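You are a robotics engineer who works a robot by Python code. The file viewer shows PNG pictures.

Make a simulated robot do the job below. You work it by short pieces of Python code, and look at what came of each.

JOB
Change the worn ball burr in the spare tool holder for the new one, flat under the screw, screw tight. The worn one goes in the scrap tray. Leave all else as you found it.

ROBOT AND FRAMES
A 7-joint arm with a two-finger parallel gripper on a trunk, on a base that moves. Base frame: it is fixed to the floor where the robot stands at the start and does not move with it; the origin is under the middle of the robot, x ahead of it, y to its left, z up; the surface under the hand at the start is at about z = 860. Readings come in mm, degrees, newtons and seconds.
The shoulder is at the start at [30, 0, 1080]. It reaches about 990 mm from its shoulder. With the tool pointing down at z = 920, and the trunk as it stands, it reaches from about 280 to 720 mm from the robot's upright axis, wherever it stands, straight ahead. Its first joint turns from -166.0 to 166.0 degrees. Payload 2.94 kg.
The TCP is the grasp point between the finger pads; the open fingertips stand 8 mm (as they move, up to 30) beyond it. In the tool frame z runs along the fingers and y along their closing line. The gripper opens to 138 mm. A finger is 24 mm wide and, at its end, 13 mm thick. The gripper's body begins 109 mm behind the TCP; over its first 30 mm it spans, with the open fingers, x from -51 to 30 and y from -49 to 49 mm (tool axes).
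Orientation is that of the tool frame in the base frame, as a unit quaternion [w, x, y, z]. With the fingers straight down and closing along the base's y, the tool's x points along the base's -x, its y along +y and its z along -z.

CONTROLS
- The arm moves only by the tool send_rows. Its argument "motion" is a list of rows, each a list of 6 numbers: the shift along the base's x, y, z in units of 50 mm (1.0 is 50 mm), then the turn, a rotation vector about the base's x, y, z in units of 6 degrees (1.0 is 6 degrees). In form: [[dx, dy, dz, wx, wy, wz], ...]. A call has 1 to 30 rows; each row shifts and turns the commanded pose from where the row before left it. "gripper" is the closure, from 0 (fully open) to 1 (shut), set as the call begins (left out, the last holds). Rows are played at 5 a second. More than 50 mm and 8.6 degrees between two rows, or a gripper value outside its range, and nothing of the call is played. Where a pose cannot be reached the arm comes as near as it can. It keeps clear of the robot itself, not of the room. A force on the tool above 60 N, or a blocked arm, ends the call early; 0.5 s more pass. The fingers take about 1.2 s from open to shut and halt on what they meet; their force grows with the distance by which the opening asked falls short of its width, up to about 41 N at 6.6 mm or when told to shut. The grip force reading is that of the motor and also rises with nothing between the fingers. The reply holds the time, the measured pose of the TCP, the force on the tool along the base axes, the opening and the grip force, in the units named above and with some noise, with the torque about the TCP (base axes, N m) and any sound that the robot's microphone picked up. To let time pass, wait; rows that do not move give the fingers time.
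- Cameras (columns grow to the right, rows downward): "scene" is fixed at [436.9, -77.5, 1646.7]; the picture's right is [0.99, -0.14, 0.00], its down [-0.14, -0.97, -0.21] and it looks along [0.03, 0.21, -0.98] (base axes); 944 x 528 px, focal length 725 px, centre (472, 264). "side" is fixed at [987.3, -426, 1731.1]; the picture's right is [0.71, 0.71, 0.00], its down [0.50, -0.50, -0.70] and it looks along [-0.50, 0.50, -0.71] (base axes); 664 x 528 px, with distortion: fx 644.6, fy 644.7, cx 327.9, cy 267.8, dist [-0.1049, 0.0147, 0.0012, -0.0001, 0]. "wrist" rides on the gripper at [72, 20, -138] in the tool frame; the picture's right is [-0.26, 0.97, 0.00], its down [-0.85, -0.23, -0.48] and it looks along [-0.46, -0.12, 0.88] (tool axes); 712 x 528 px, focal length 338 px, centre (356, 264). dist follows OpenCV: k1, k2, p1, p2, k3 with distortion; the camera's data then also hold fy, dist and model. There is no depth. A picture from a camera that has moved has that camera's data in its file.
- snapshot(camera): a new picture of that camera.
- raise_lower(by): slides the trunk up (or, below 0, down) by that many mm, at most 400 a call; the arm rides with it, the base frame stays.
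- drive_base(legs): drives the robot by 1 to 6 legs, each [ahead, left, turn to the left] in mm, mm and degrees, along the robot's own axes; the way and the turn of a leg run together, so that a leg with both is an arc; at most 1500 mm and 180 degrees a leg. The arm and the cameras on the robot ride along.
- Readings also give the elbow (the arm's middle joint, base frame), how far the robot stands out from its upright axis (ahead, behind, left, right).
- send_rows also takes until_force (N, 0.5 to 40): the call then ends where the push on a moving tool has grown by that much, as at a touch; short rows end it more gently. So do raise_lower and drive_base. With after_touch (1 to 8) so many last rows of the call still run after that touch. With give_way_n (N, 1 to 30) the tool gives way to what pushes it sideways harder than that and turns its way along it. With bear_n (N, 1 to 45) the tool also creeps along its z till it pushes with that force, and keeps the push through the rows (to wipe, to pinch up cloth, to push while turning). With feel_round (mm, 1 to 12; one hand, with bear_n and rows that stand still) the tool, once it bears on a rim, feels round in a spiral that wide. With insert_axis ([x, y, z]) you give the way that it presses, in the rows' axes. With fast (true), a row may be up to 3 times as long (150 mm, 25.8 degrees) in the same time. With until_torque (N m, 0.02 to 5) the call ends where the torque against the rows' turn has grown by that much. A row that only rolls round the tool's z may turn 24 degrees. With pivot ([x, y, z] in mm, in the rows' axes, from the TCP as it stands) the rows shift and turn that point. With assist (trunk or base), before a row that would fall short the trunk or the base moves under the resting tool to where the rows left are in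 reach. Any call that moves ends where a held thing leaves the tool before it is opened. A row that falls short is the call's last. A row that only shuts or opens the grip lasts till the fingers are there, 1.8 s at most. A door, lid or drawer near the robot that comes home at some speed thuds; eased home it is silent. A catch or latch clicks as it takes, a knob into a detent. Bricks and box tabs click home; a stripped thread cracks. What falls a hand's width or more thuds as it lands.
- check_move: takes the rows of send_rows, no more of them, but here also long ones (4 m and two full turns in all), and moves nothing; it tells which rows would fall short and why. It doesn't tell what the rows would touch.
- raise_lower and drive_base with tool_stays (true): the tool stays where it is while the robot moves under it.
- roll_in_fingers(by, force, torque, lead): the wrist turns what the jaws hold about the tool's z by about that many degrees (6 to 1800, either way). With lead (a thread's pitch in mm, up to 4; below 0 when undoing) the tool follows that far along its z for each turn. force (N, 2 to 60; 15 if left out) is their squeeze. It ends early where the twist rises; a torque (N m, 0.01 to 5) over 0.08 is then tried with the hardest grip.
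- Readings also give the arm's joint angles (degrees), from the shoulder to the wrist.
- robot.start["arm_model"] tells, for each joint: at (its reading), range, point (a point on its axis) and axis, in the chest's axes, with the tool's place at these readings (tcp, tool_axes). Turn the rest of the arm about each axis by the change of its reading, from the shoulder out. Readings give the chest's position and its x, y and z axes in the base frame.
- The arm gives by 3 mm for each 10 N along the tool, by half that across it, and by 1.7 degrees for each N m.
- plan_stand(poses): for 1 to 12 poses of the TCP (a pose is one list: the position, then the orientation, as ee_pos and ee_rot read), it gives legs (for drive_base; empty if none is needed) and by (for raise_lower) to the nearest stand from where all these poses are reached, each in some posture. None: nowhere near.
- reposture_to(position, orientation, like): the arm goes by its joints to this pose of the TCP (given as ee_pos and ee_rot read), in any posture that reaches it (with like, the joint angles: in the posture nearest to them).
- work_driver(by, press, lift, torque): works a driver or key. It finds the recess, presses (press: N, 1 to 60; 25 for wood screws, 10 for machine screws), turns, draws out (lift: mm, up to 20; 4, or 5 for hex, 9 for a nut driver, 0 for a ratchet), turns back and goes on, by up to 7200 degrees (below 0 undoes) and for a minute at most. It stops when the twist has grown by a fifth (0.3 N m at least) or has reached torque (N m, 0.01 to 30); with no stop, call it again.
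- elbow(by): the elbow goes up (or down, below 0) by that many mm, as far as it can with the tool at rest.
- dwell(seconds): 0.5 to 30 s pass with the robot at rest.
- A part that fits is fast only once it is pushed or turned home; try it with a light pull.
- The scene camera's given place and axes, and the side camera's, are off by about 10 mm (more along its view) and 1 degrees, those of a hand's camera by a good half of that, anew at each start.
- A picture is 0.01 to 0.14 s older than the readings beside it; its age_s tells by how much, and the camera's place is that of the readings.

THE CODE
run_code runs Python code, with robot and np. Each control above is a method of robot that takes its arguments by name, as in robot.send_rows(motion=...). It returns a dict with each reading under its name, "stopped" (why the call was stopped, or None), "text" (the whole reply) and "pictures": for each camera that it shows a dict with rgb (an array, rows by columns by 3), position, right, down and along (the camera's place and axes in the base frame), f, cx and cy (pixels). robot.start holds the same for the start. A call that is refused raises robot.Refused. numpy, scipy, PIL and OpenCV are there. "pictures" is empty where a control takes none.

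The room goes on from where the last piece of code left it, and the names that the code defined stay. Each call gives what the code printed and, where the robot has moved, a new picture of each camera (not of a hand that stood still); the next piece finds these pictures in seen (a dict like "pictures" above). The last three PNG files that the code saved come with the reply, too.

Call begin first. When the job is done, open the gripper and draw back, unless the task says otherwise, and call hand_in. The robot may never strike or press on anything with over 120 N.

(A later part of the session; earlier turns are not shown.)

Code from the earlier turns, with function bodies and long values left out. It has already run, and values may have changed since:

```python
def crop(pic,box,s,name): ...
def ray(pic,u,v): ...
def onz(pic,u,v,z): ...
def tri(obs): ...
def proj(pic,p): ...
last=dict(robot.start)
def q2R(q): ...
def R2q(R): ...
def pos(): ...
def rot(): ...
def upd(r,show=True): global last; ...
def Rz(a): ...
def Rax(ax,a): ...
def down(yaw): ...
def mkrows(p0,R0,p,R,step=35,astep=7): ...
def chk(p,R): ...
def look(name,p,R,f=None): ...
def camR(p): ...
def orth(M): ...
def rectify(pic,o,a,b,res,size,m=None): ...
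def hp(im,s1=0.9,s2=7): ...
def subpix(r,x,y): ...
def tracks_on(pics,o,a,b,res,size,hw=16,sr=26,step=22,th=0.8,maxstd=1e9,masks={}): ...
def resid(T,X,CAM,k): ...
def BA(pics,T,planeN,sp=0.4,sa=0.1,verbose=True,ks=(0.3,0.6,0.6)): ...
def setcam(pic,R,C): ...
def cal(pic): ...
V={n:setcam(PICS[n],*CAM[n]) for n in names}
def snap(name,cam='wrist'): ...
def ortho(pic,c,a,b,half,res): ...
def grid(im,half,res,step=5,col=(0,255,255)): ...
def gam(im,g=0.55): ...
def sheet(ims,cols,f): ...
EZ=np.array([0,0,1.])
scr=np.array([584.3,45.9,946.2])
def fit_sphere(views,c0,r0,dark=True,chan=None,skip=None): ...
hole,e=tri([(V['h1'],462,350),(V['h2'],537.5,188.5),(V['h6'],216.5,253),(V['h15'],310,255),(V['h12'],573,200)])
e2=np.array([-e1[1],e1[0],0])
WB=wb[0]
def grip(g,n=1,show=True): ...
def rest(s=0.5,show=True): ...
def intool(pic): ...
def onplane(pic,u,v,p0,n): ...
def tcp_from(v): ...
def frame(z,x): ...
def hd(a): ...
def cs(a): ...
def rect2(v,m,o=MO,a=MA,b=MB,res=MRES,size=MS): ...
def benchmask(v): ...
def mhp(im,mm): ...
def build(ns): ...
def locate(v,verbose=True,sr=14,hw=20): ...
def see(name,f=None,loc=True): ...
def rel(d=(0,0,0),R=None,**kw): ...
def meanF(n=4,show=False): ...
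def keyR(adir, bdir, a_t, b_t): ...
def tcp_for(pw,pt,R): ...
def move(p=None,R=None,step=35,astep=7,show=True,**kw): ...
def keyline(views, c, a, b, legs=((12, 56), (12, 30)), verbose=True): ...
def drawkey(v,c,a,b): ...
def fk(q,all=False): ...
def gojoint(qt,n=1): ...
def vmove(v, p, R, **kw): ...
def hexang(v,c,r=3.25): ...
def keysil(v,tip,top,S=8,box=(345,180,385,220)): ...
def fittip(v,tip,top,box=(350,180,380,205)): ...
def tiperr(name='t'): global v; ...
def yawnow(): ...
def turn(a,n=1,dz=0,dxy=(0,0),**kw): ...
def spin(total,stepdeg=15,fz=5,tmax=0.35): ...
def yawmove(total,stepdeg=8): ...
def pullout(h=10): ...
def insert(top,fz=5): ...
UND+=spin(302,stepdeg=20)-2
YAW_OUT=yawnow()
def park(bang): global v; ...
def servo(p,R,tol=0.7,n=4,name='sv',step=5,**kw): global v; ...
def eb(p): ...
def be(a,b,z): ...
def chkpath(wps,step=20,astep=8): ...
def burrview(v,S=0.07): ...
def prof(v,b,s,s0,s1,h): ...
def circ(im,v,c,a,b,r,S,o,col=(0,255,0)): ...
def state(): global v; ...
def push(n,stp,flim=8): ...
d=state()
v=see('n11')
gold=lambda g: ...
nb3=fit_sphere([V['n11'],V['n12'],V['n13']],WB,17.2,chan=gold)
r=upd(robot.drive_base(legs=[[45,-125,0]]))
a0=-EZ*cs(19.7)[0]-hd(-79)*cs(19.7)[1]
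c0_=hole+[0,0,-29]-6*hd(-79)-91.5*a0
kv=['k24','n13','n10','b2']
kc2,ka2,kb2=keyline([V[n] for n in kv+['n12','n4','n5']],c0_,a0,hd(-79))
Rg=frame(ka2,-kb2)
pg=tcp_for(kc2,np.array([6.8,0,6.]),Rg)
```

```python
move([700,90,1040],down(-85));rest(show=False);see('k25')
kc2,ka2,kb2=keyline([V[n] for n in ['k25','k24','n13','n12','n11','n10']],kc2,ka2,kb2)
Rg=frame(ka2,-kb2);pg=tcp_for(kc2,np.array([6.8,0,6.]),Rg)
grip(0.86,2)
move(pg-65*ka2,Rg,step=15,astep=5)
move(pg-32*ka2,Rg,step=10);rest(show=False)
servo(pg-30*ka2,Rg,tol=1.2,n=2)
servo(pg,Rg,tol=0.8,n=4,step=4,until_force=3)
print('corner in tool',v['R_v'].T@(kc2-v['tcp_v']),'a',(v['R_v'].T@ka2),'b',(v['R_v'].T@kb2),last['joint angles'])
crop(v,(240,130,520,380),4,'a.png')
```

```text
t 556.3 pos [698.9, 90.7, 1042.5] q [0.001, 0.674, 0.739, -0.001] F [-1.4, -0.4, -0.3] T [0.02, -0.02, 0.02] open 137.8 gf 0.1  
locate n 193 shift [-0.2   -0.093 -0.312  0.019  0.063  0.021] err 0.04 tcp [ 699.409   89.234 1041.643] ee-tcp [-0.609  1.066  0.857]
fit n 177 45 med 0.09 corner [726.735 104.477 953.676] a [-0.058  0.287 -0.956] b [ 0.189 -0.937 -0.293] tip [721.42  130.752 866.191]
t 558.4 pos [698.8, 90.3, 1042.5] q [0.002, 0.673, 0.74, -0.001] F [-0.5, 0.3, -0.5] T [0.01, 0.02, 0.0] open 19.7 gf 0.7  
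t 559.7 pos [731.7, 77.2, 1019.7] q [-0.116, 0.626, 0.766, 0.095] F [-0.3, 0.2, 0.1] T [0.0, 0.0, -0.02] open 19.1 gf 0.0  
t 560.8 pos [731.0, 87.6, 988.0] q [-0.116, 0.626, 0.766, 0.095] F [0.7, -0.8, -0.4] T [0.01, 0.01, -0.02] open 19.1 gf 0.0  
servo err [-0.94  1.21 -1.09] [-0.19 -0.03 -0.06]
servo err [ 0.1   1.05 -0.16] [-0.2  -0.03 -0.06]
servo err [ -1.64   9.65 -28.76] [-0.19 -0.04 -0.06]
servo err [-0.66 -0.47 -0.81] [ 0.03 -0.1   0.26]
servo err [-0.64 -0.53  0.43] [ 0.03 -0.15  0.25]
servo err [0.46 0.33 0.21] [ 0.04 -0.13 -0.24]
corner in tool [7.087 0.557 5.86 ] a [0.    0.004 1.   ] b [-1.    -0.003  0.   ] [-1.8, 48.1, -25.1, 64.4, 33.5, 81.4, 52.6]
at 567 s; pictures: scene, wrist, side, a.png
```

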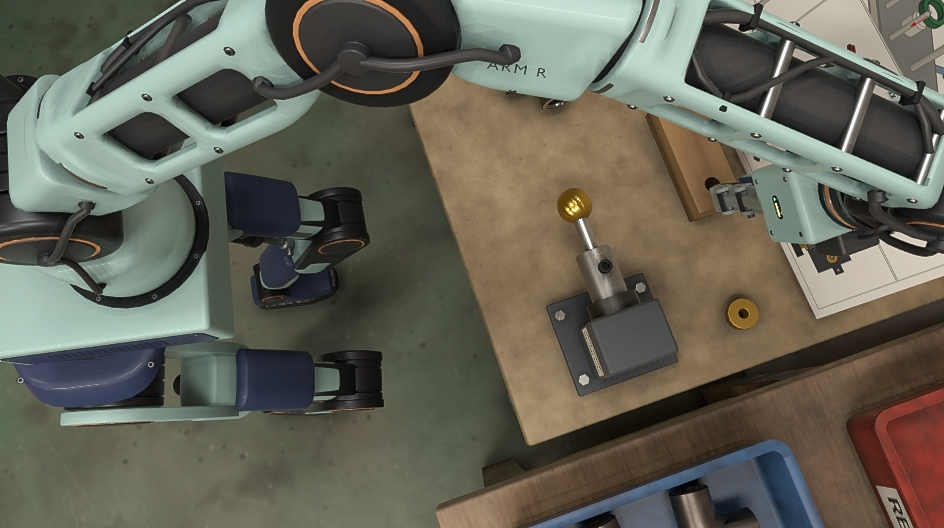

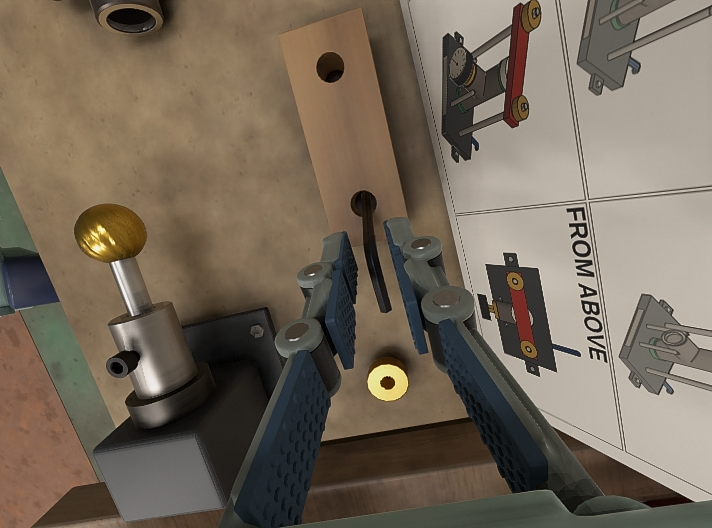

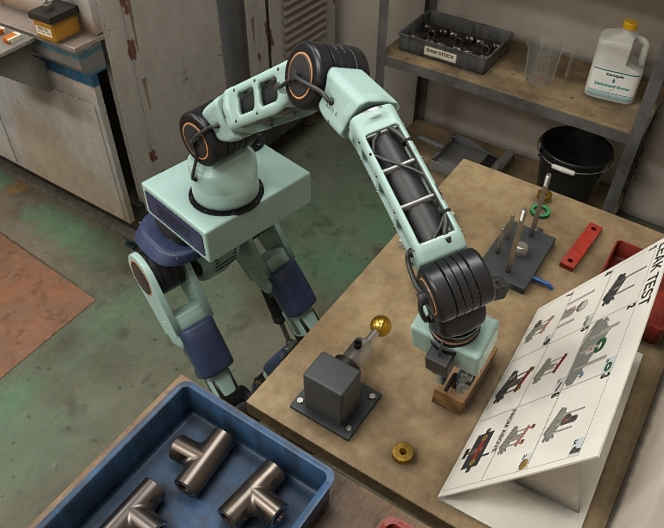

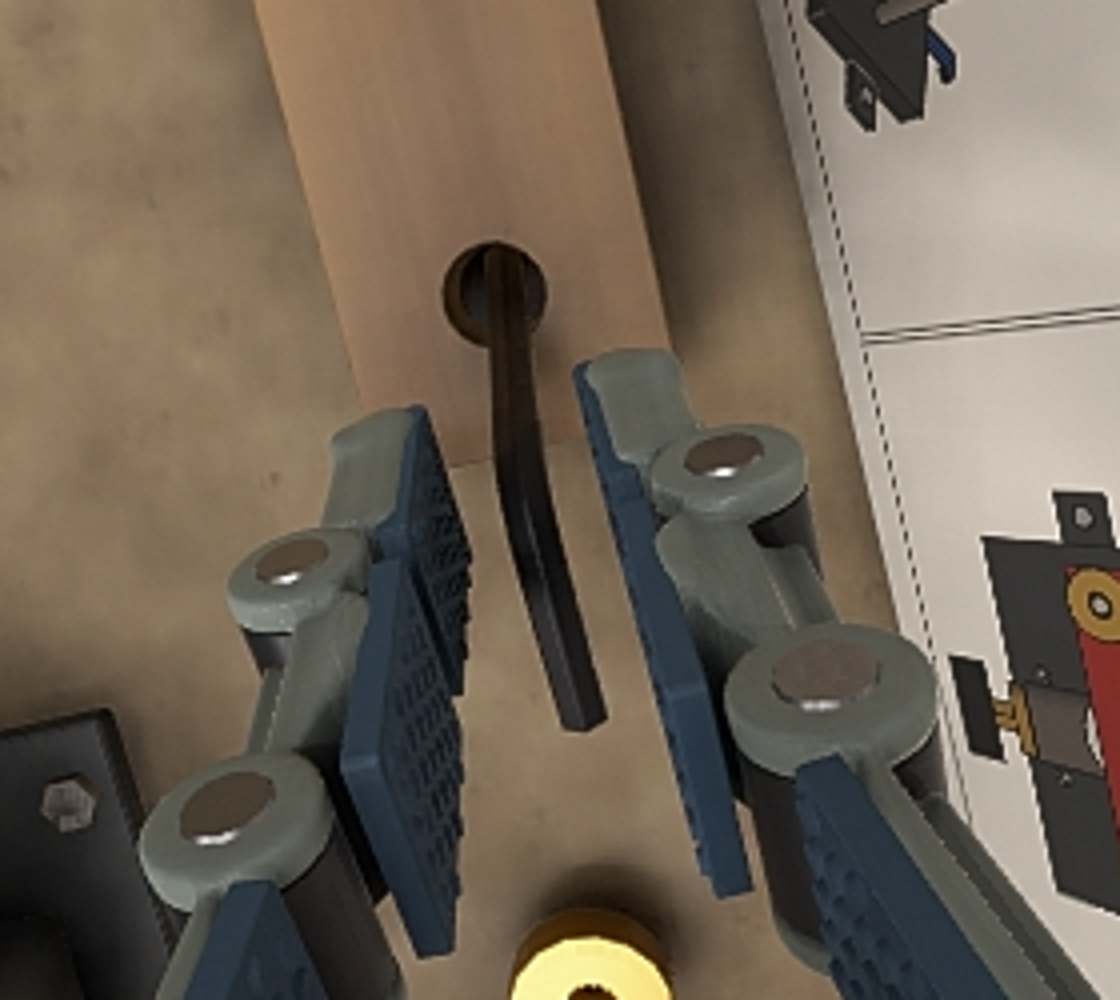

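```python
grip(0.92,2);grip(1.0,5);print(meanF())
v=see('k26');c_t=v['R_v'].T@(kc2-v['tcp_v']);print(c_t)
rel(-40*ka2+4*rot()[:,0],step=4,until_force=5)
rel([-10,0,35],step=15)
tip_t=np.array([c_t[0],0,c_t[2]+91.5])
move(tcp_for([650,140,985],tip_t,down(10)),down(10),step=20,astep=6)
move(tcp_for([640,170,985],tip_t,down(90)),down(90),step=20,astep=6);rest(show=False)
upd(robot.elbow(by=60));print(last['joint angles'],last['elbow'])
v=see('k27');tip_t=fittip(v,tip_t,np.array([c_t[0],0,16]));print(tip_t,YAW_OUT)
crop(v,(280,130,450,330),6,'a.png')
```

```text
t 567.8 pos [727.0, 97.0, 958.1] q [-0.115, 0.625, 0.767, 0.092] F [-0.2, -0.1, 0.0] T [-0.02, -0.03, 0.02] open 11.2 gf 0.1  
t 569.4 pos [727.0, 97.0, 958.0] q [-0.115, 0.625, 0.766, 0.093] F [1.0, 0.1, 0.7] T [0.0, 0.0, 0.0] open 5.9 gf 40.2  
(array([0. , 0.6, 0.2]), array([0.01, 0.02, 0.03]))
locate n 139 shift [ 0.579 -0.624  0.259  0.062  0.073  0.033] err 0.04 tcp [727.93   96.035 957.244] ee-tcp [-0.93   0.965  0.756]
[7.089 0.537 5.906]
t 572.9 pos [730.0, 88.5, 996.8] q [-0.114, 0.625, 0.767, 0.091] F [-0.2, 0.1, 0.0] T [-0.02, 0.0, 0.0] open 5.9 gf 40.5  
t 573.9 pos [720.2, 87.4, 1033.0] q [-0.114, 0.625, 0.767, 0.092] F [0.8, 0.2, -0.1] T [0.0, -0.01, -0.01] open 5.9 gf 40.1  
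t 577.3 pos [655.4, 142.4, 1081.2] q [-0.001, -0.085, 0.996, 0.001] F [0.4, -0.4, 0.7] T [-0.01, 0.0, 0.01] open 5.9 gf 39.4  
t 580.5 pos [640.3, 178.6, 1084.1] q [0.0, -0.707, 0.707, -0.002] F [0.6, -0.4, 0.0] T [0.02, 0.01, -0.02] open 5.9 gf 39.9  
t 581.5 pos [640.3, 178.8, 1084.0] q [0.0, -0.706, 0.708, -0.002] F [-0.2, -0.5, 0.2] T [-0.03, -0.02, -0.02] open 5.9 gf 40.4  
[-4.8, 20.5, -1.1, 83.3, 0.3, 76.1, -86.5] [293.3, 159.0, 1404.8]
locate n 331 shift [ 0.039 -0.569  0.679  0.073 -0.022 -0.032] err 0.03 tcp [ 639.373  177.214 1083.095] ee-tcp [0.927 1.586 0.905]
tipfit [-0.971 -0.45  -0.45 ]
[ 6.639 -0.45  97.406] 130.09752156344646
at 582 s; pictures: scene, wrist, side, a.png
```

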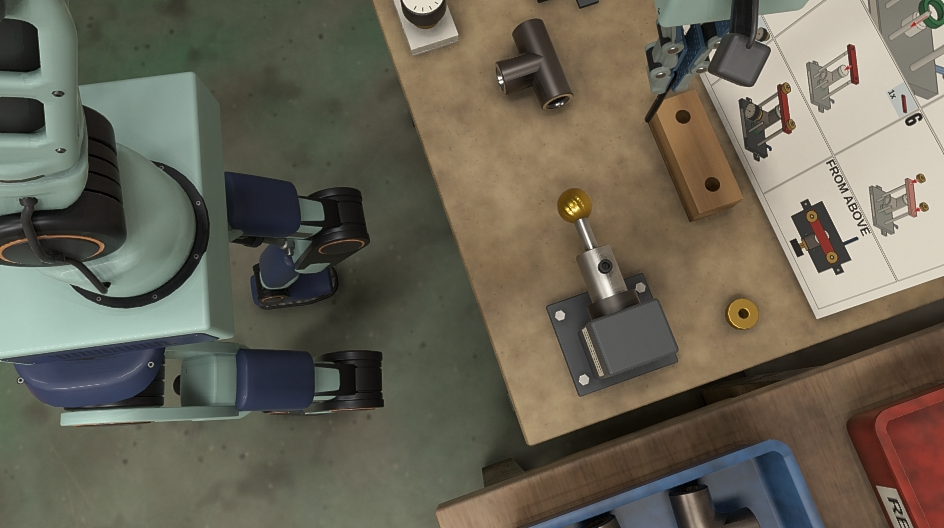

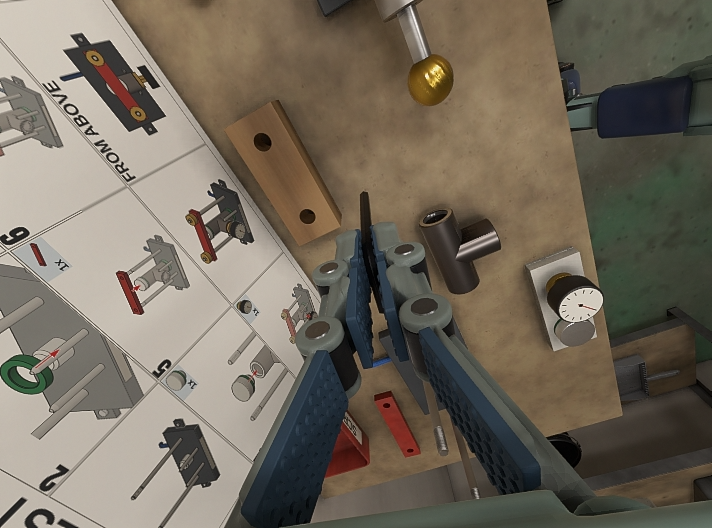

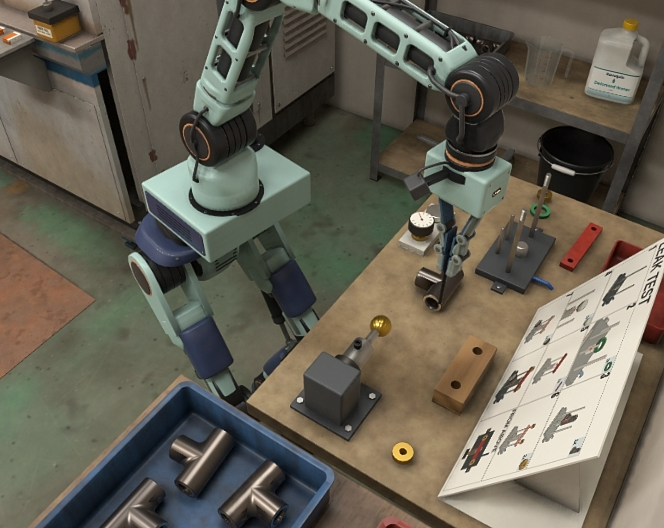

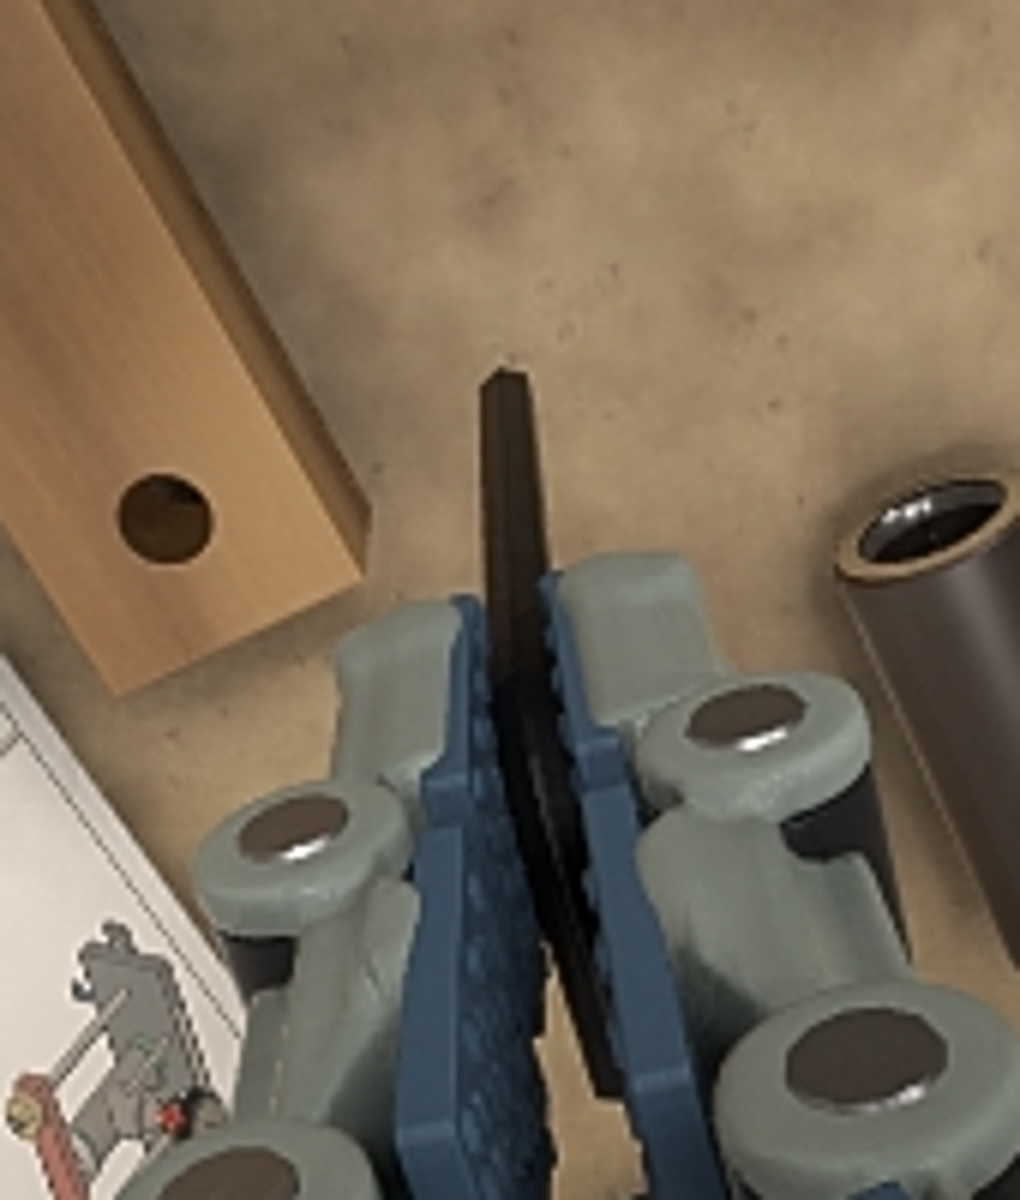

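```python
Rs_=down(130.3)
move(tcp_for(scr+[0,0,35],tip_t,Rs_),Rs_,step=20,astep=6)
move(tcp_for(scr+[0,0,9],tip_t,Rs_),Rs_,step=5);rest(show=False);print(last['joint angles'])
def seat(top):
    d=insert(top)
    if d>-3:
        for a in (-2,4,-6,8):
            F,Tt=turn(a)
            if F[2]<3.5: break
        for i in range(8):
            if F[2]>5: break
            rel([0,0,-1],show=False);F,Tq=meanF(3)
        d=tiperr()[2]-top
    print('depth',d)
    if d>-3: raise RuntimeError('not seated')
seat(UND/360*1.25)
UND+=spin(-302,stepdeg=20,tmax=0.25)+2;print(UND,last['joint angles']);e=tiperr()
```

```text
t 583.5 pos [577.7, 49.7, 1077.7] q [-0.001, 0.908, -0.419, -0.002] F [-0.3, -0.5, 0.1] T [0.03, -0.03, 0.01] open 5.9 gf 40.0  
t 585.0 pos [581.4, 53.1, 1052.8] q [0.0, 0.907, -0.421, -0.003] F [0.0, -0.1, -0.3] T [0.0, 0.0, 0.02] open 5.9 gf 40.0  
[11.6, 13.9, 0.0, 97.7, 0.0, 68.6, -142.3]
tip-scr [0.458 0.622 9.096] axis [-0.004  0.004 -1.   ] yaw 130.2
tip-scr [ 0.93  -0.463  4.981] axis [-0.004  0.004 -1.   ] yaw 130.2
tip-scr [-0.041 -0.333  3.444] axis [-0.004  0.004 -1.   ] yaw 130.2
steps 8 F [-0.9  2.   7.4]
tip-scr [-0.255 -0.285 -1.773] axis [-0.005  0.    -1.   ] yaw 130.2
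depth -4.481205650463115
yaw 110.4 tip [-1.2  1.4 -1.5] F [-1.1  1.3  6.2] Ttip [-0.04 -0.08  0.09] open 5.9 40.2  []
yaw 90.6 tip [-0.7  0.4 -2.1] F [ 0.1 -0.5  6. ] Ttip [ 0.1  -0.04  0.06] open 5.9 39.8  []
yaw 70.5 tip [ 0.1  0.1 -2.6] F [0.9 0.9 4.8] Ttip [0.04 0.1  0.04] open 5.9 39.9  []
yaw 50.6 tip [ 0.2 -0.6 -1.8] F [ 1.1 -0.8  4.9] Ttip [0.07 0.04 0.01] open 5.9 40.0  []
yaw 30.4 tip [-1.2  0.3 -2. ] F [ 0.7 -0.1  7.1] Ttip [-0.01  0.09  0.06] open 5.9 40.0  []
yaw 10.4 tip [-0.6  0.2 -2.5] F [-0.8 -1.1  4.9] Ttip [0.09 0.05 0.09] open 5.9 39.6  []
yaw -9.3 tip [ 0.7  0.1 -2.5] F [-2.8  0.   4.6] Ttip [ 0.09 -0.11  0.12] open 5.9 40.2  []
yaw -29.3 tip [-0.4 -1.  -1.8] F [-1.5  2.1  4.7] Ttip [-0.16 -0.05  0.08] open 5.9 39.8  []
yaw -49.5 tip [-0.7  0.3 -2. ] F [-0.3  0.2  3.7] Ttip [-0.05  0.01  0.04] open 5.9 40.3  []
yaw -69.5 tip [-0.3  0.2 -2.8] F [1.  0.4 4.6] Ttip [-0.02  0.12  0.04] open 5.9 39.8  []
yaw -89.5 tip [-0.3  0.9 -1.9] F [0.6 0.8 4.1] Ttip [-0.03  0.12  0.1 ] open 5.9 39.2  []
yaw -109.5 tip [-0.6  1.4 -1.7] F [-1.4  1.3  7.2] Ttip [0.   0.02 0.04] open 5.9 39.8  []
yaw -129.6 tip [ 0.9  1.1 -2.1] F [0.  0.  6.4] Ttip [0.07 0.03 0.07] open 5.9 39.9  []
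yaw -149.5 tip [ 0.3  1.7 -2.7] F [ 1.9 -1.5  3.3] Ttip [0.1  0.15 0.12] open 5.9 39.7  []
yaw -169.7 tip [ 0.2  0.8 -3.5] F [-0.7  0.   5.5] Ttip [ 0.06 -0.09  0.07] open 5.9 40.2  []
yaw -171.6 tip [-0.2  0.7 -3.5] F [0.4 0.6 5.5] Ttip [-0.01  0.05  0.08] open 5.9 39.9  []
480 [-24.8, 18.4, -45.6, 99.8, 14.1, 67.5, 146.4]
tip-scr [-0.09  -0.07  -2.768] axis [ 0.004  0.001 -1.   ] yaw -171.6
at 621 s; pictures: scene, wrist, side
```

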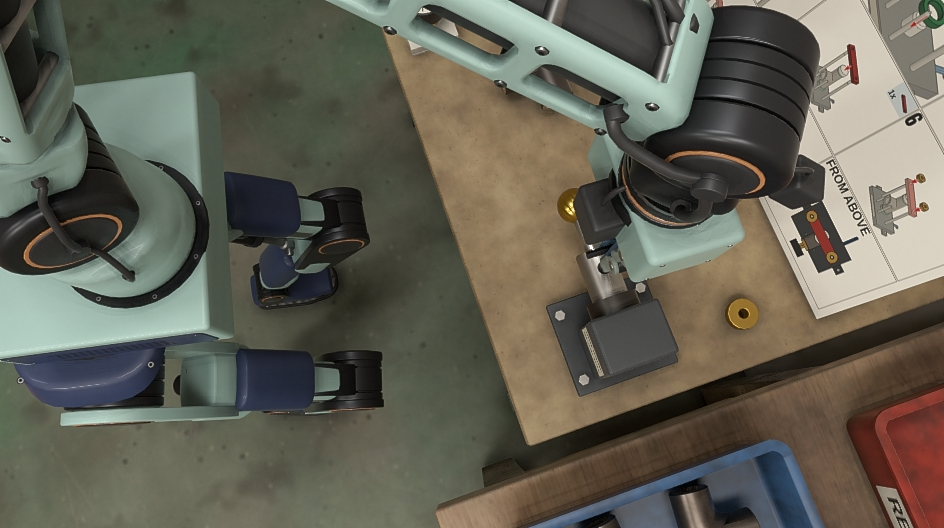

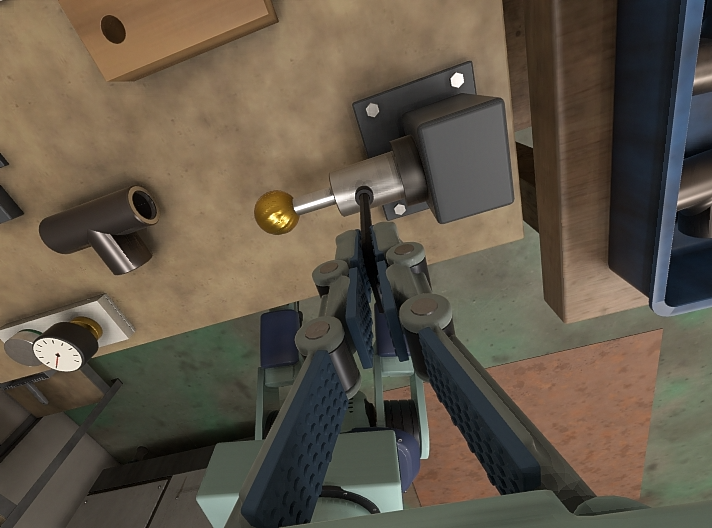

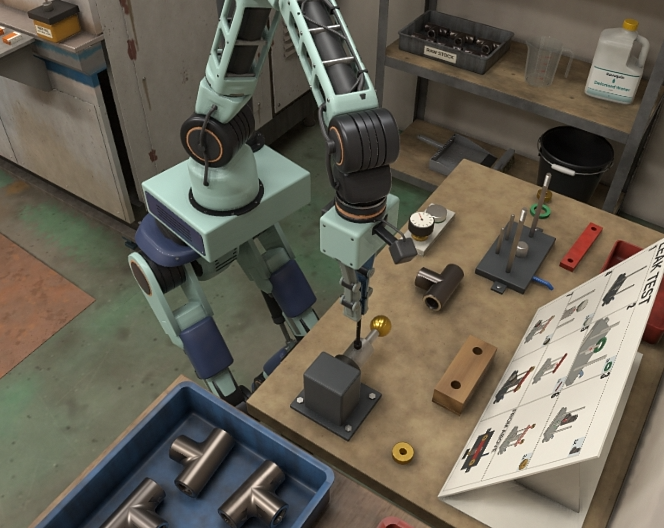

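```python
turn(2);pullout();yawmove(300);print(last['joint angles'],yawnow())
seat(UND/360*1.25)
UND+=spin(-302,stepdeg=20,tmax=0.25)+2;print(UND,last['joint angles']);e=tiperr()
```

```text
yaw -169.6 tip [-0.1  0.7 -3.6] F [-0.1  0.3  3.9] Ttip [ 0.07 -0.06 -0.01] open 5.9 40.1  []
t 624.0 pos [577.9, 45.3, 1049.0] q [0.002, 0.996, 0.091, 0.004] F [0.0, -0.3, -0.2] T [0.0, 0.01, 0.0] open 5.9 gf 40.4  
t 630.3 pos [587.9, 53.6, 1048.7] q [-0.001, -0.552, 0.834, 0.0] F [-1.1, -0.6, 0.2] T [0.0, 0.03, -0.03] open 5.9 gf 40.2  
t 632.4 pos [579.8, 50.5, 1049.5] q [0.001, 0.908, -0.419, -0.002] F [0.5, 0.5, 0.2] T [-0.01, 0.0, -0.04] open 5.9 gf 39.7  
[10.0, 13.9, -1.9, 98.4, 0.5, 67.8, -142.9] 130.45744269085324
tip-scr [0.119 0.203 5.079] axis [-0.002  0.002 -1.   ] yaw 130.4
tip-scr [0.032 0.498 3.504] axis [-0.002  0.002 -1.   ] yaw 130.2
tip-scr [0.091 0.482 3.551] axis [-0.002  0.002 -1.   ] yaw 130.2
tip-scr [-0.069 -0.52   2.436] axis [-0.002  0.002 -1.   ] yaw 130.2
tip-scr [-0.03  -0.497  2.467] axis [-0.002  0.002 -1.   ] yaw 130.2
tip-scr [0.099 0.553 2.411] axis [-0.002  0.002 -1.   ] yaw 130.2
steps 8 F [-1.6  0.1  6.7]
tip-scr [ 0.031  0.136 -2.825] axis [-0.003  0.001 -1.   ] yaw 130.2
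depth -4.491698054641271
yaw 110.5 tip [ 0.4 -0.2 -2.8] F [-1.5 -1.7  6. ] Ttip [ 0.04 -0.04  0.03] open 5.9 40.0  []
yaw 90.2 tip [-0.7  1.1 -2.1] F [-0.9  0.   8. ] Ttip [ 0.01 -0.04  0.06] open 5.9 39.9  []
yaw 70.2 tip [-0.7  0.8 -4.3] F [ 0.  -2.   3.9] Ttip [ 0.04 -0.05  0.07] open 5.9 39.9  []
yaw 50.6 tip [ 0.4  0.8 -3.3] F [-2.2  1.   4. ] Ttip [-0.11 -0.11  0.1 ] open 5.9 39.7  []
yaw 30.5 tip [-0.5  0.4 -2.7] F [-0.2 -1.9  6.7] Ttip [0.08 0.01 0.05] open 5.9 40.3  []
yaw 10.4 tip [-0.  -0.4 -3.4] F [ 0.3 -0.3  4.4] Ttip [-0.05 -0.01  0.06] open 5.9 39.9  []
yaw -9.5 tip [ 0.9 -0.7 -2. ] F [-1.4 -2.4  5.4] Ttip [ 0.02 -0.08  0.07] open 5.9 40.1  []
yaw -29.4 tip [ 0.1  0.2 -3. ] F [-0.3 -1.   6.5] Ttip [0.01 0.03 0.04] open 5.9 39.9  []
yaw -49.4 tip [-0.6  0.6 -3.1] F [-0.9 -0.7  3.9] Ttip [ 0.04 -0.06  0.09] open 5.9 40.2  []
yaw -69.6 tip [-1.   0.7 -3.6] F [-0.1 -0.2  3.8] Ttip [0.07 0.01 0.07] open 5.9 40.2  []
yaw -89.5 tip [-1.1  0.7 -4.8] F [0.6 1.2 4.2] Ttip [-0.12  0.02  0.09] open 5.9 40.1  []
yaw -109.6 tip [-0.1  1.  -4.2] F [ 0.1 -0.9  6.3] Ttip [0.05 0.   0.08] open 5.9 39.8  []
yaw -129.7 tip [-1.3  1.5 -4.5] F [ 0.5 -1.   7.9] Ttip [0.07 0.09 0.06] open 5.9 40.0  []
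yaw -149.7 tip [-1.2  1.5 -3.8] F [ 1.8 -1.2  4.7] Ttip [0.1  0.06 0.07] open 5.9 40.1  []
yaw -169.8 tip [ 0.1  2.4 -3.9] F [0.  0.  5.1] Ttip [0.   0.04 0.03] open 5.9 39.8  []
yaw -171.9 tip [ 0.2  2.3 -3.9] F [-1.5 -0.1  4.7] Ttip [0.03 0.02 0.08] open 5.9 40.3  []
180 [-26.5, 19.3, -47.9, 99.7, 15.3, 67.9, 145.8]
tip-scr [-0.124  0.032 -3.934] axis [ 0.  0. -1.] yaw -171.9
at 671 s; pictures: scene, wrist, side
```

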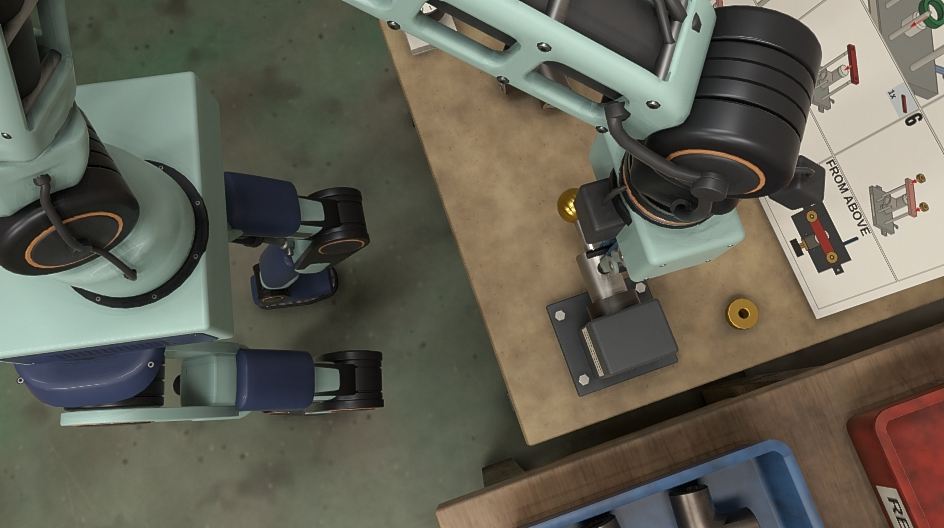

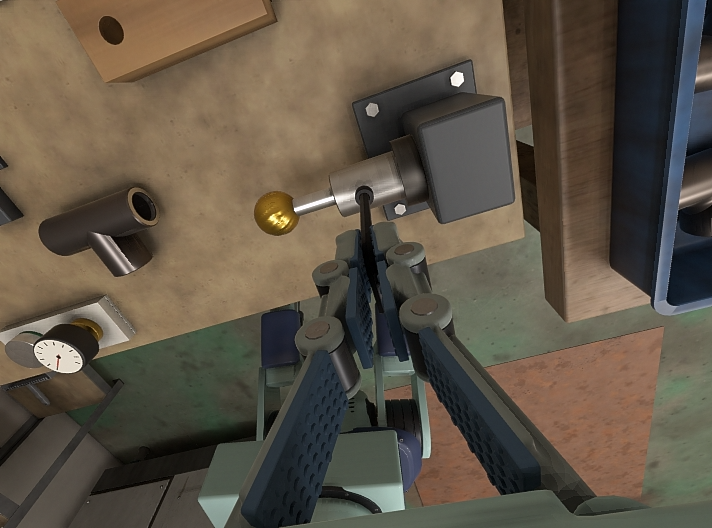

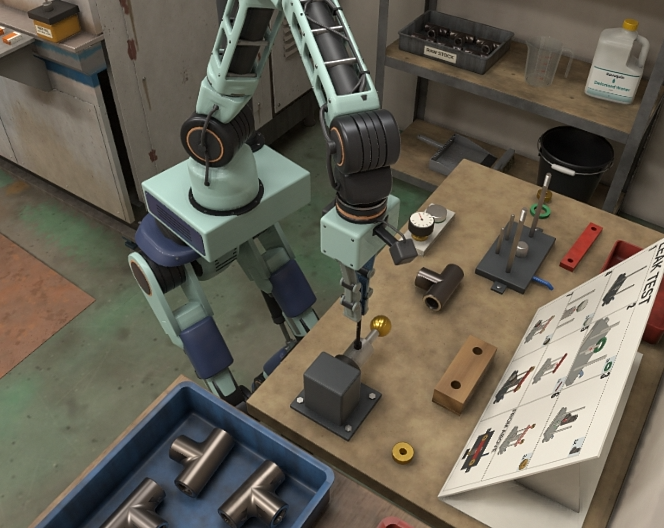

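```python
turn(2);pullout();yawmove(300);print(last['joint angles'],yawnow())
seat(UND/360*1.25)
UND+=spin(-140,stepdeg=20,tmax=0.25);print(UND)
F,_=meanF()
for i in range(22):
    F,Tt=turn(-3,dz=float(np.clip(0.2*(F[2]-7),-0.4,0.4)),dxy=np.clip(0.1*F[:2],-0.3,0.3))
    if abs(Tt[2])>0.72 or last['opening']>7.2 or np.linalg.norm(F[:2])>10: break
e=tiperr()
```

```text
yaw -170.0 tip [ 0.8  0.9 -2.9] F [-0.1  0.6  4.1] Ttip [-0.04  0.03 -0.01] open 5.9 39.8  []
t 673.9 pos [577.6, 45.3, 1047.3] q [0.001, 0.996, 0.088, -0.001] F [0.8, -0.6, 0.3] T [-0.02, -0.02, 0.01] open 5.9 gf 39.8  
t 680.5 pos [586.1, 53.5, 1047.3] q [-0.001, -0.551, 0.834, 0.0] F [-0.3, -0.4, -0.1] T [-0.02, -0.01, 0.01] open 5.9 gf 39.8  
t 682.5 pos [578.1, 51.3, 1048.3] q [0.002, 0.906, -0.423, 0.0] F [-0.6, 0.1, -0.4] T [0.0, -0.02, -0.02] open 5.9 gf 40.4  
[9.8, 13.6, -2.1, 99.0, 0.2, 67.5, -142.4] 129.94561816073795
tip-scr [-1.885 -0.857  4.127] axis [-0.002 -0.002 -1.   ] yaw 129.2
tip-scr [-0.907 -0.631  2.444] axis [-0.002 -0.002 -1.   ] yaw 129.8
tip-scr [1.182 0.062 1.019] axis [-0.002 -0.002 -1.   ] yaw 129.8
tip-scr [-0.244  0.279  1.989] axis [-0.002 -0.002 -1.   ] yaw 129.8
steps 9 F [-1.8 -1.2 10.4]
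tip-scr [-0.029  0.179 -3.867] axis [-0.002 -0.004 -1.   ] yaw 129.8
depth -4.491609336993633
yaw 110.2 tip [ 2.3  0.4 -3.9] F [-1.3 -0.3  9. ] Ttip [ 0.04 -0.11  0.1 ] open 5.9 40.7  []
yaw 90.3 tip [ 0.6  1.  -3.2] F [0.2 0.1 7.2] Ttip [0.03 0.01 0.06] open 5.9 40.4  []
yaw 70.2 tip [-0.1  1.9 -3.7] F [-0.4 -1.2  3.7] Ttip [0.01 0.04 0.08] open 5.9 40.9  []
yaw 50.3 tip [ 0.2  0.1 -4.1] F [-0.1 -0.2  5. ] Ttip [ 0.01 -0.03  0.08] open 5.9 39.6  []
yaw 30.0 tip [-0.4  0.  -2.8] F [-1.3 -1.7  4.7] Ttip [ 0.03 -0.08  0.09] open 5.9 39.8  []
yaw 10.3 tip [ 0.4  1.2 -3.8] F [ 0.7 -1.5  5.6] Ttip [0.01 0.09 0.05] open 5.9 40.2  []
yaw -9.9 tip [-0.9 -0.2 -5.8] F [ 0.7 -0.4  6.7] Ttip [-0.01  0.09  0.09] open 5.9 39.9  []
40
yaw -12.6 tip [-0.8 -0.1 -5.8] F [0.  0.3 6.2] Ttip [-0.04  0.04  0.06] open 5.9 39.6  []
yaw -15.7 tip [-0.6 -1.  -4. ] F [ 1.9 -0.2  6.7] Ttip [0.01 0.11 0.06] open 5.9 40.1  []
yaw -18.6 tip [-0.6 -0.7 -4. ] F [0.7 0.7 6.4] Ttip [-0.11  0.1   0.07] open 5.9 39.8  []
yaw -21.9 tip [-0.7 -1.  -4. ] F [ 0.2 -0.4  6.3] Ttip [-0.02 -0.06  0.1 ] open 5.9 40.4  []
yaw -24.8 tip [ 0.5 -0.3 -4.7] F [-0.3 -0.2  7.3] Ttip [ 0.04 -0.02  0.09] open 5.9 40.4  []
yaw -27.7 tip [ 0.5 -0.2 -4.7] F [-0.2 -0.2  7.5] Ttip [-0.03  0.03  0.1 ] open 5.9 39.4  []
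yaw -30.6 tip [-1.1  1.5 -4.1] F [0.6 0.9 4.4] Ttip [-0.15  0.07  0.16] open 5.9 40.1  []
yaw -33.4 tip [-1.3  1.3 -4.1] F [0.8 1.1 6.5] Ttip [-0.16  0.1   0.21] open 5.9 39.5  []
yaw -36.4 tip [-1.2  1.  -4.1] F [ 0.2 -0.5  6.2] Ttip [-0.08  0.06  0.25] open 5.9 40.2  []
yaw -39.3 tip [-0.  -0.2 -5.2] F [ 0.  -0.8  6.4] Ttip [-0.07  0.1   0.34] open 5.9 39.7  []
yaw -42.3 tip [-0.1 -0.2 -5.2] F [-0.2 -0.3  7. ] Ttip [-0.18  0.02  0.38] open 5.9 39.6  []
yaw -45.0 tip [-0.9 -1.2 -4.5] F [ 0.9 -1.   5.6] Ttip [-0.15  0.17  0.47] open 5.9 40.3  []
yaw -47.9 tip [-1.3 -1.4 -4.5] F [0.6 0.  6.6] Ttip [-0.17  0.11  0.5 ] open 6.6 40.0  []
yaw -50.7 tip [-1.3 -1.5 -4.5] F [ 0.2 -0.2  7.4] Ttip [-0.19  0.11  0.5 ] open 6.6 40.4  []
yaw -53.7 tip [-0.4  0.2 -4.3] F [-1.6  0.7  9.9] Ttip [-0.25  0.02  0.57] open 6.6 40.4  []
yaw -56.4 tip [-1.1  0.2 -4.9] F [-0.8  0.  10. ] Ttip [-0.23  0.13  0.62] open 6.6 39.8  []
yaw -59.8 tip [-1.   0.3 -4.9] F [-1.2  0.2  9.9] Ttip [-0.33  0.13  0.61] open 6.6 40.4  []
yaw -62.4 tip [-1.6 -0.3 -4.9] F [-1.1  0.7  5.2] Ttip [-0.48  0.22  0.84] open 7.1 40.2  []
tip-scr [-0.771 -1.653 -4.6  ] axis [-0.008 -0.008 -1.   ] yaw -62.3
at 724 s; pictures: scene, wrist, side
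```

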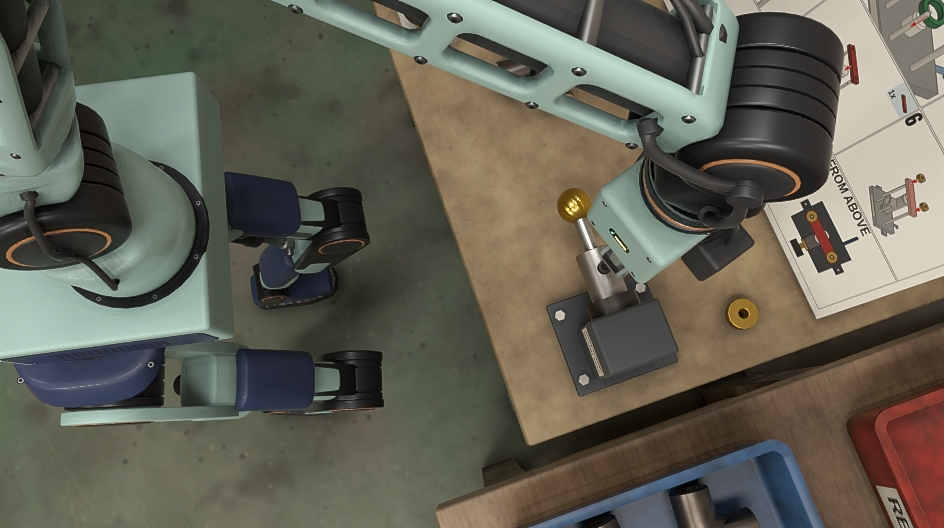

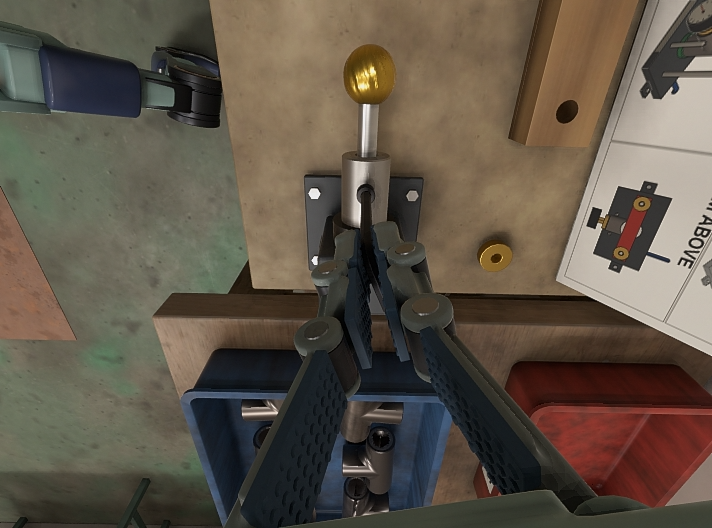

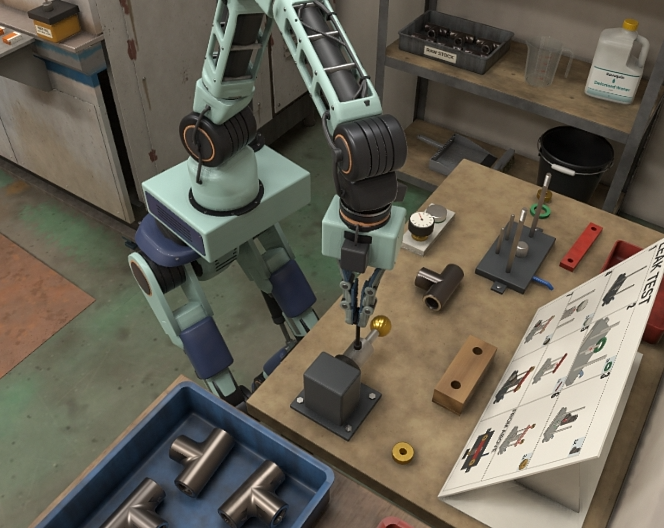

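```python
print(meanF(5))
F,Tt=turn(-2)
print(last['text'])
for i in range(9):
    F,Tt=turn(1.5)
    if abs(Tt[2])<0.1: break
print(yawnow())
e=tiperr()
pullout(12);rel([0,0,30],step=15)
v=see('f1');crop(v,(300,130,440,330),6,'a.png')
```

```text
(array([-0.6,  0.5,  5.5]), array([-0.34,  0.38,  0.85]))
yaw -64.1 tip [-1.6 -0.3 -4.8] F [-1.7  0.6  7.3] Ttip [-0.43  0.2   0.87] open 7.5 40.2  []
time: 726.3
ee_pos: [586.9, 40.9, 1038.8]
ee_rot: [-0.001, 0.531, 0.848, -0.007]
wrist_force: [-1.7, 0.6, 7.3]
mean force: [-1.61, 0.17, 7.42]
ft_torque: [-0.34, 0.4, 0.88]
opening: 7.5
gripper_force: 40.2
joint angles: [-12.4, 18.0, -30.5, 97.2, 8.9, 67.8, 43.4]
elbow: [273.2, 162.9, 1414.9]
joints allow a turn about the tool's z of: [170.0, -230.0]
trunk travel left (down, up): [-301.0, 153.0]
robot x, y, heading: [101.1, 148.3, -0.1]
stands out: [541.0, 283.0, 283.0, 283.0]
chest position: [104.7, 147.4, 1081.1]
chest axes: [[1.0, -0.0078, 0.0007], [0.0078, 1.0, -0.0002], [-0.0007, 0.0002, 1.0]]
yaw -63.1 tip [-1.5 -0.  -4.9] F [-0.6  0.7  7.1] Ttip [-0.44  0.29  0.79] open 7.5 40.4  []
yaw -61.7 tip [-1.8 -0.2 -4.9] F [-1.4  0.2  7.3] Ttip [-0.34  0.18  0.72] open 7.2 41.4  []
yaw -60.5 tip [-1.3  0.5 -4.9] F [-1.5  0.7  7.6] Ttip [-0.32  0.14  0.57] open 6.6 40.7  []
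yaw -59.2 tip [-1.1  0.6 -5. ] F [-3.  -0.1  8.1] Ttip [-0.17  0.03  0.42] open 6.6 40.3  []
yaw -57.9 tip [-1.   0.6 -5. ] F [-0.6 -0.6  7.9] Ttip [-0.13  0.16  0.35] open 6.6 40.1  []
yaw -56.6 tip [-0.9  1.  -5. ] F [-0.9 -0.7  4. ] Ttip [-0.08 -0.02  0.2 ] open 6.1 40.5  []
yaw -55.4 tip [-0.2  0.1 -4.7] F [-1.  -1.4  7.1] Ttip [0.07 0.04 0.06] open 6.1 39.9  []
-55.43695604718634
tip-scr [ 0.101 -0.295 -4.717] axis [ 0.002  0.002 -1.   ] yaw -55.4
t 734.7 pos [588.6, 40.3, 1049.7] q [0.002, 0.466, 0.885, 0.002] F [0.3, -0.2, 0.3] T [-0.02, 0.01, 0.01] open 6.1 gf 40.0  
t 735.5 pos [588.8, 39.2, 1079.9] q [0.002, 0.466, 0.885, 0.002] F [-0.4, 0.8, 0.0] T [0.0, 0.02, 0.02] open 6.1 gf 40.1  
locate n 143 shift [-1.054  0.906  0.485  0.042 -0.068  0.057] err 0.04 tcp [ 589.919   39.492 1078.969] ee-tcp [-1.119 -0.292  0.931]
at 735 s; pictures: scene, wrist, side, a.png
```

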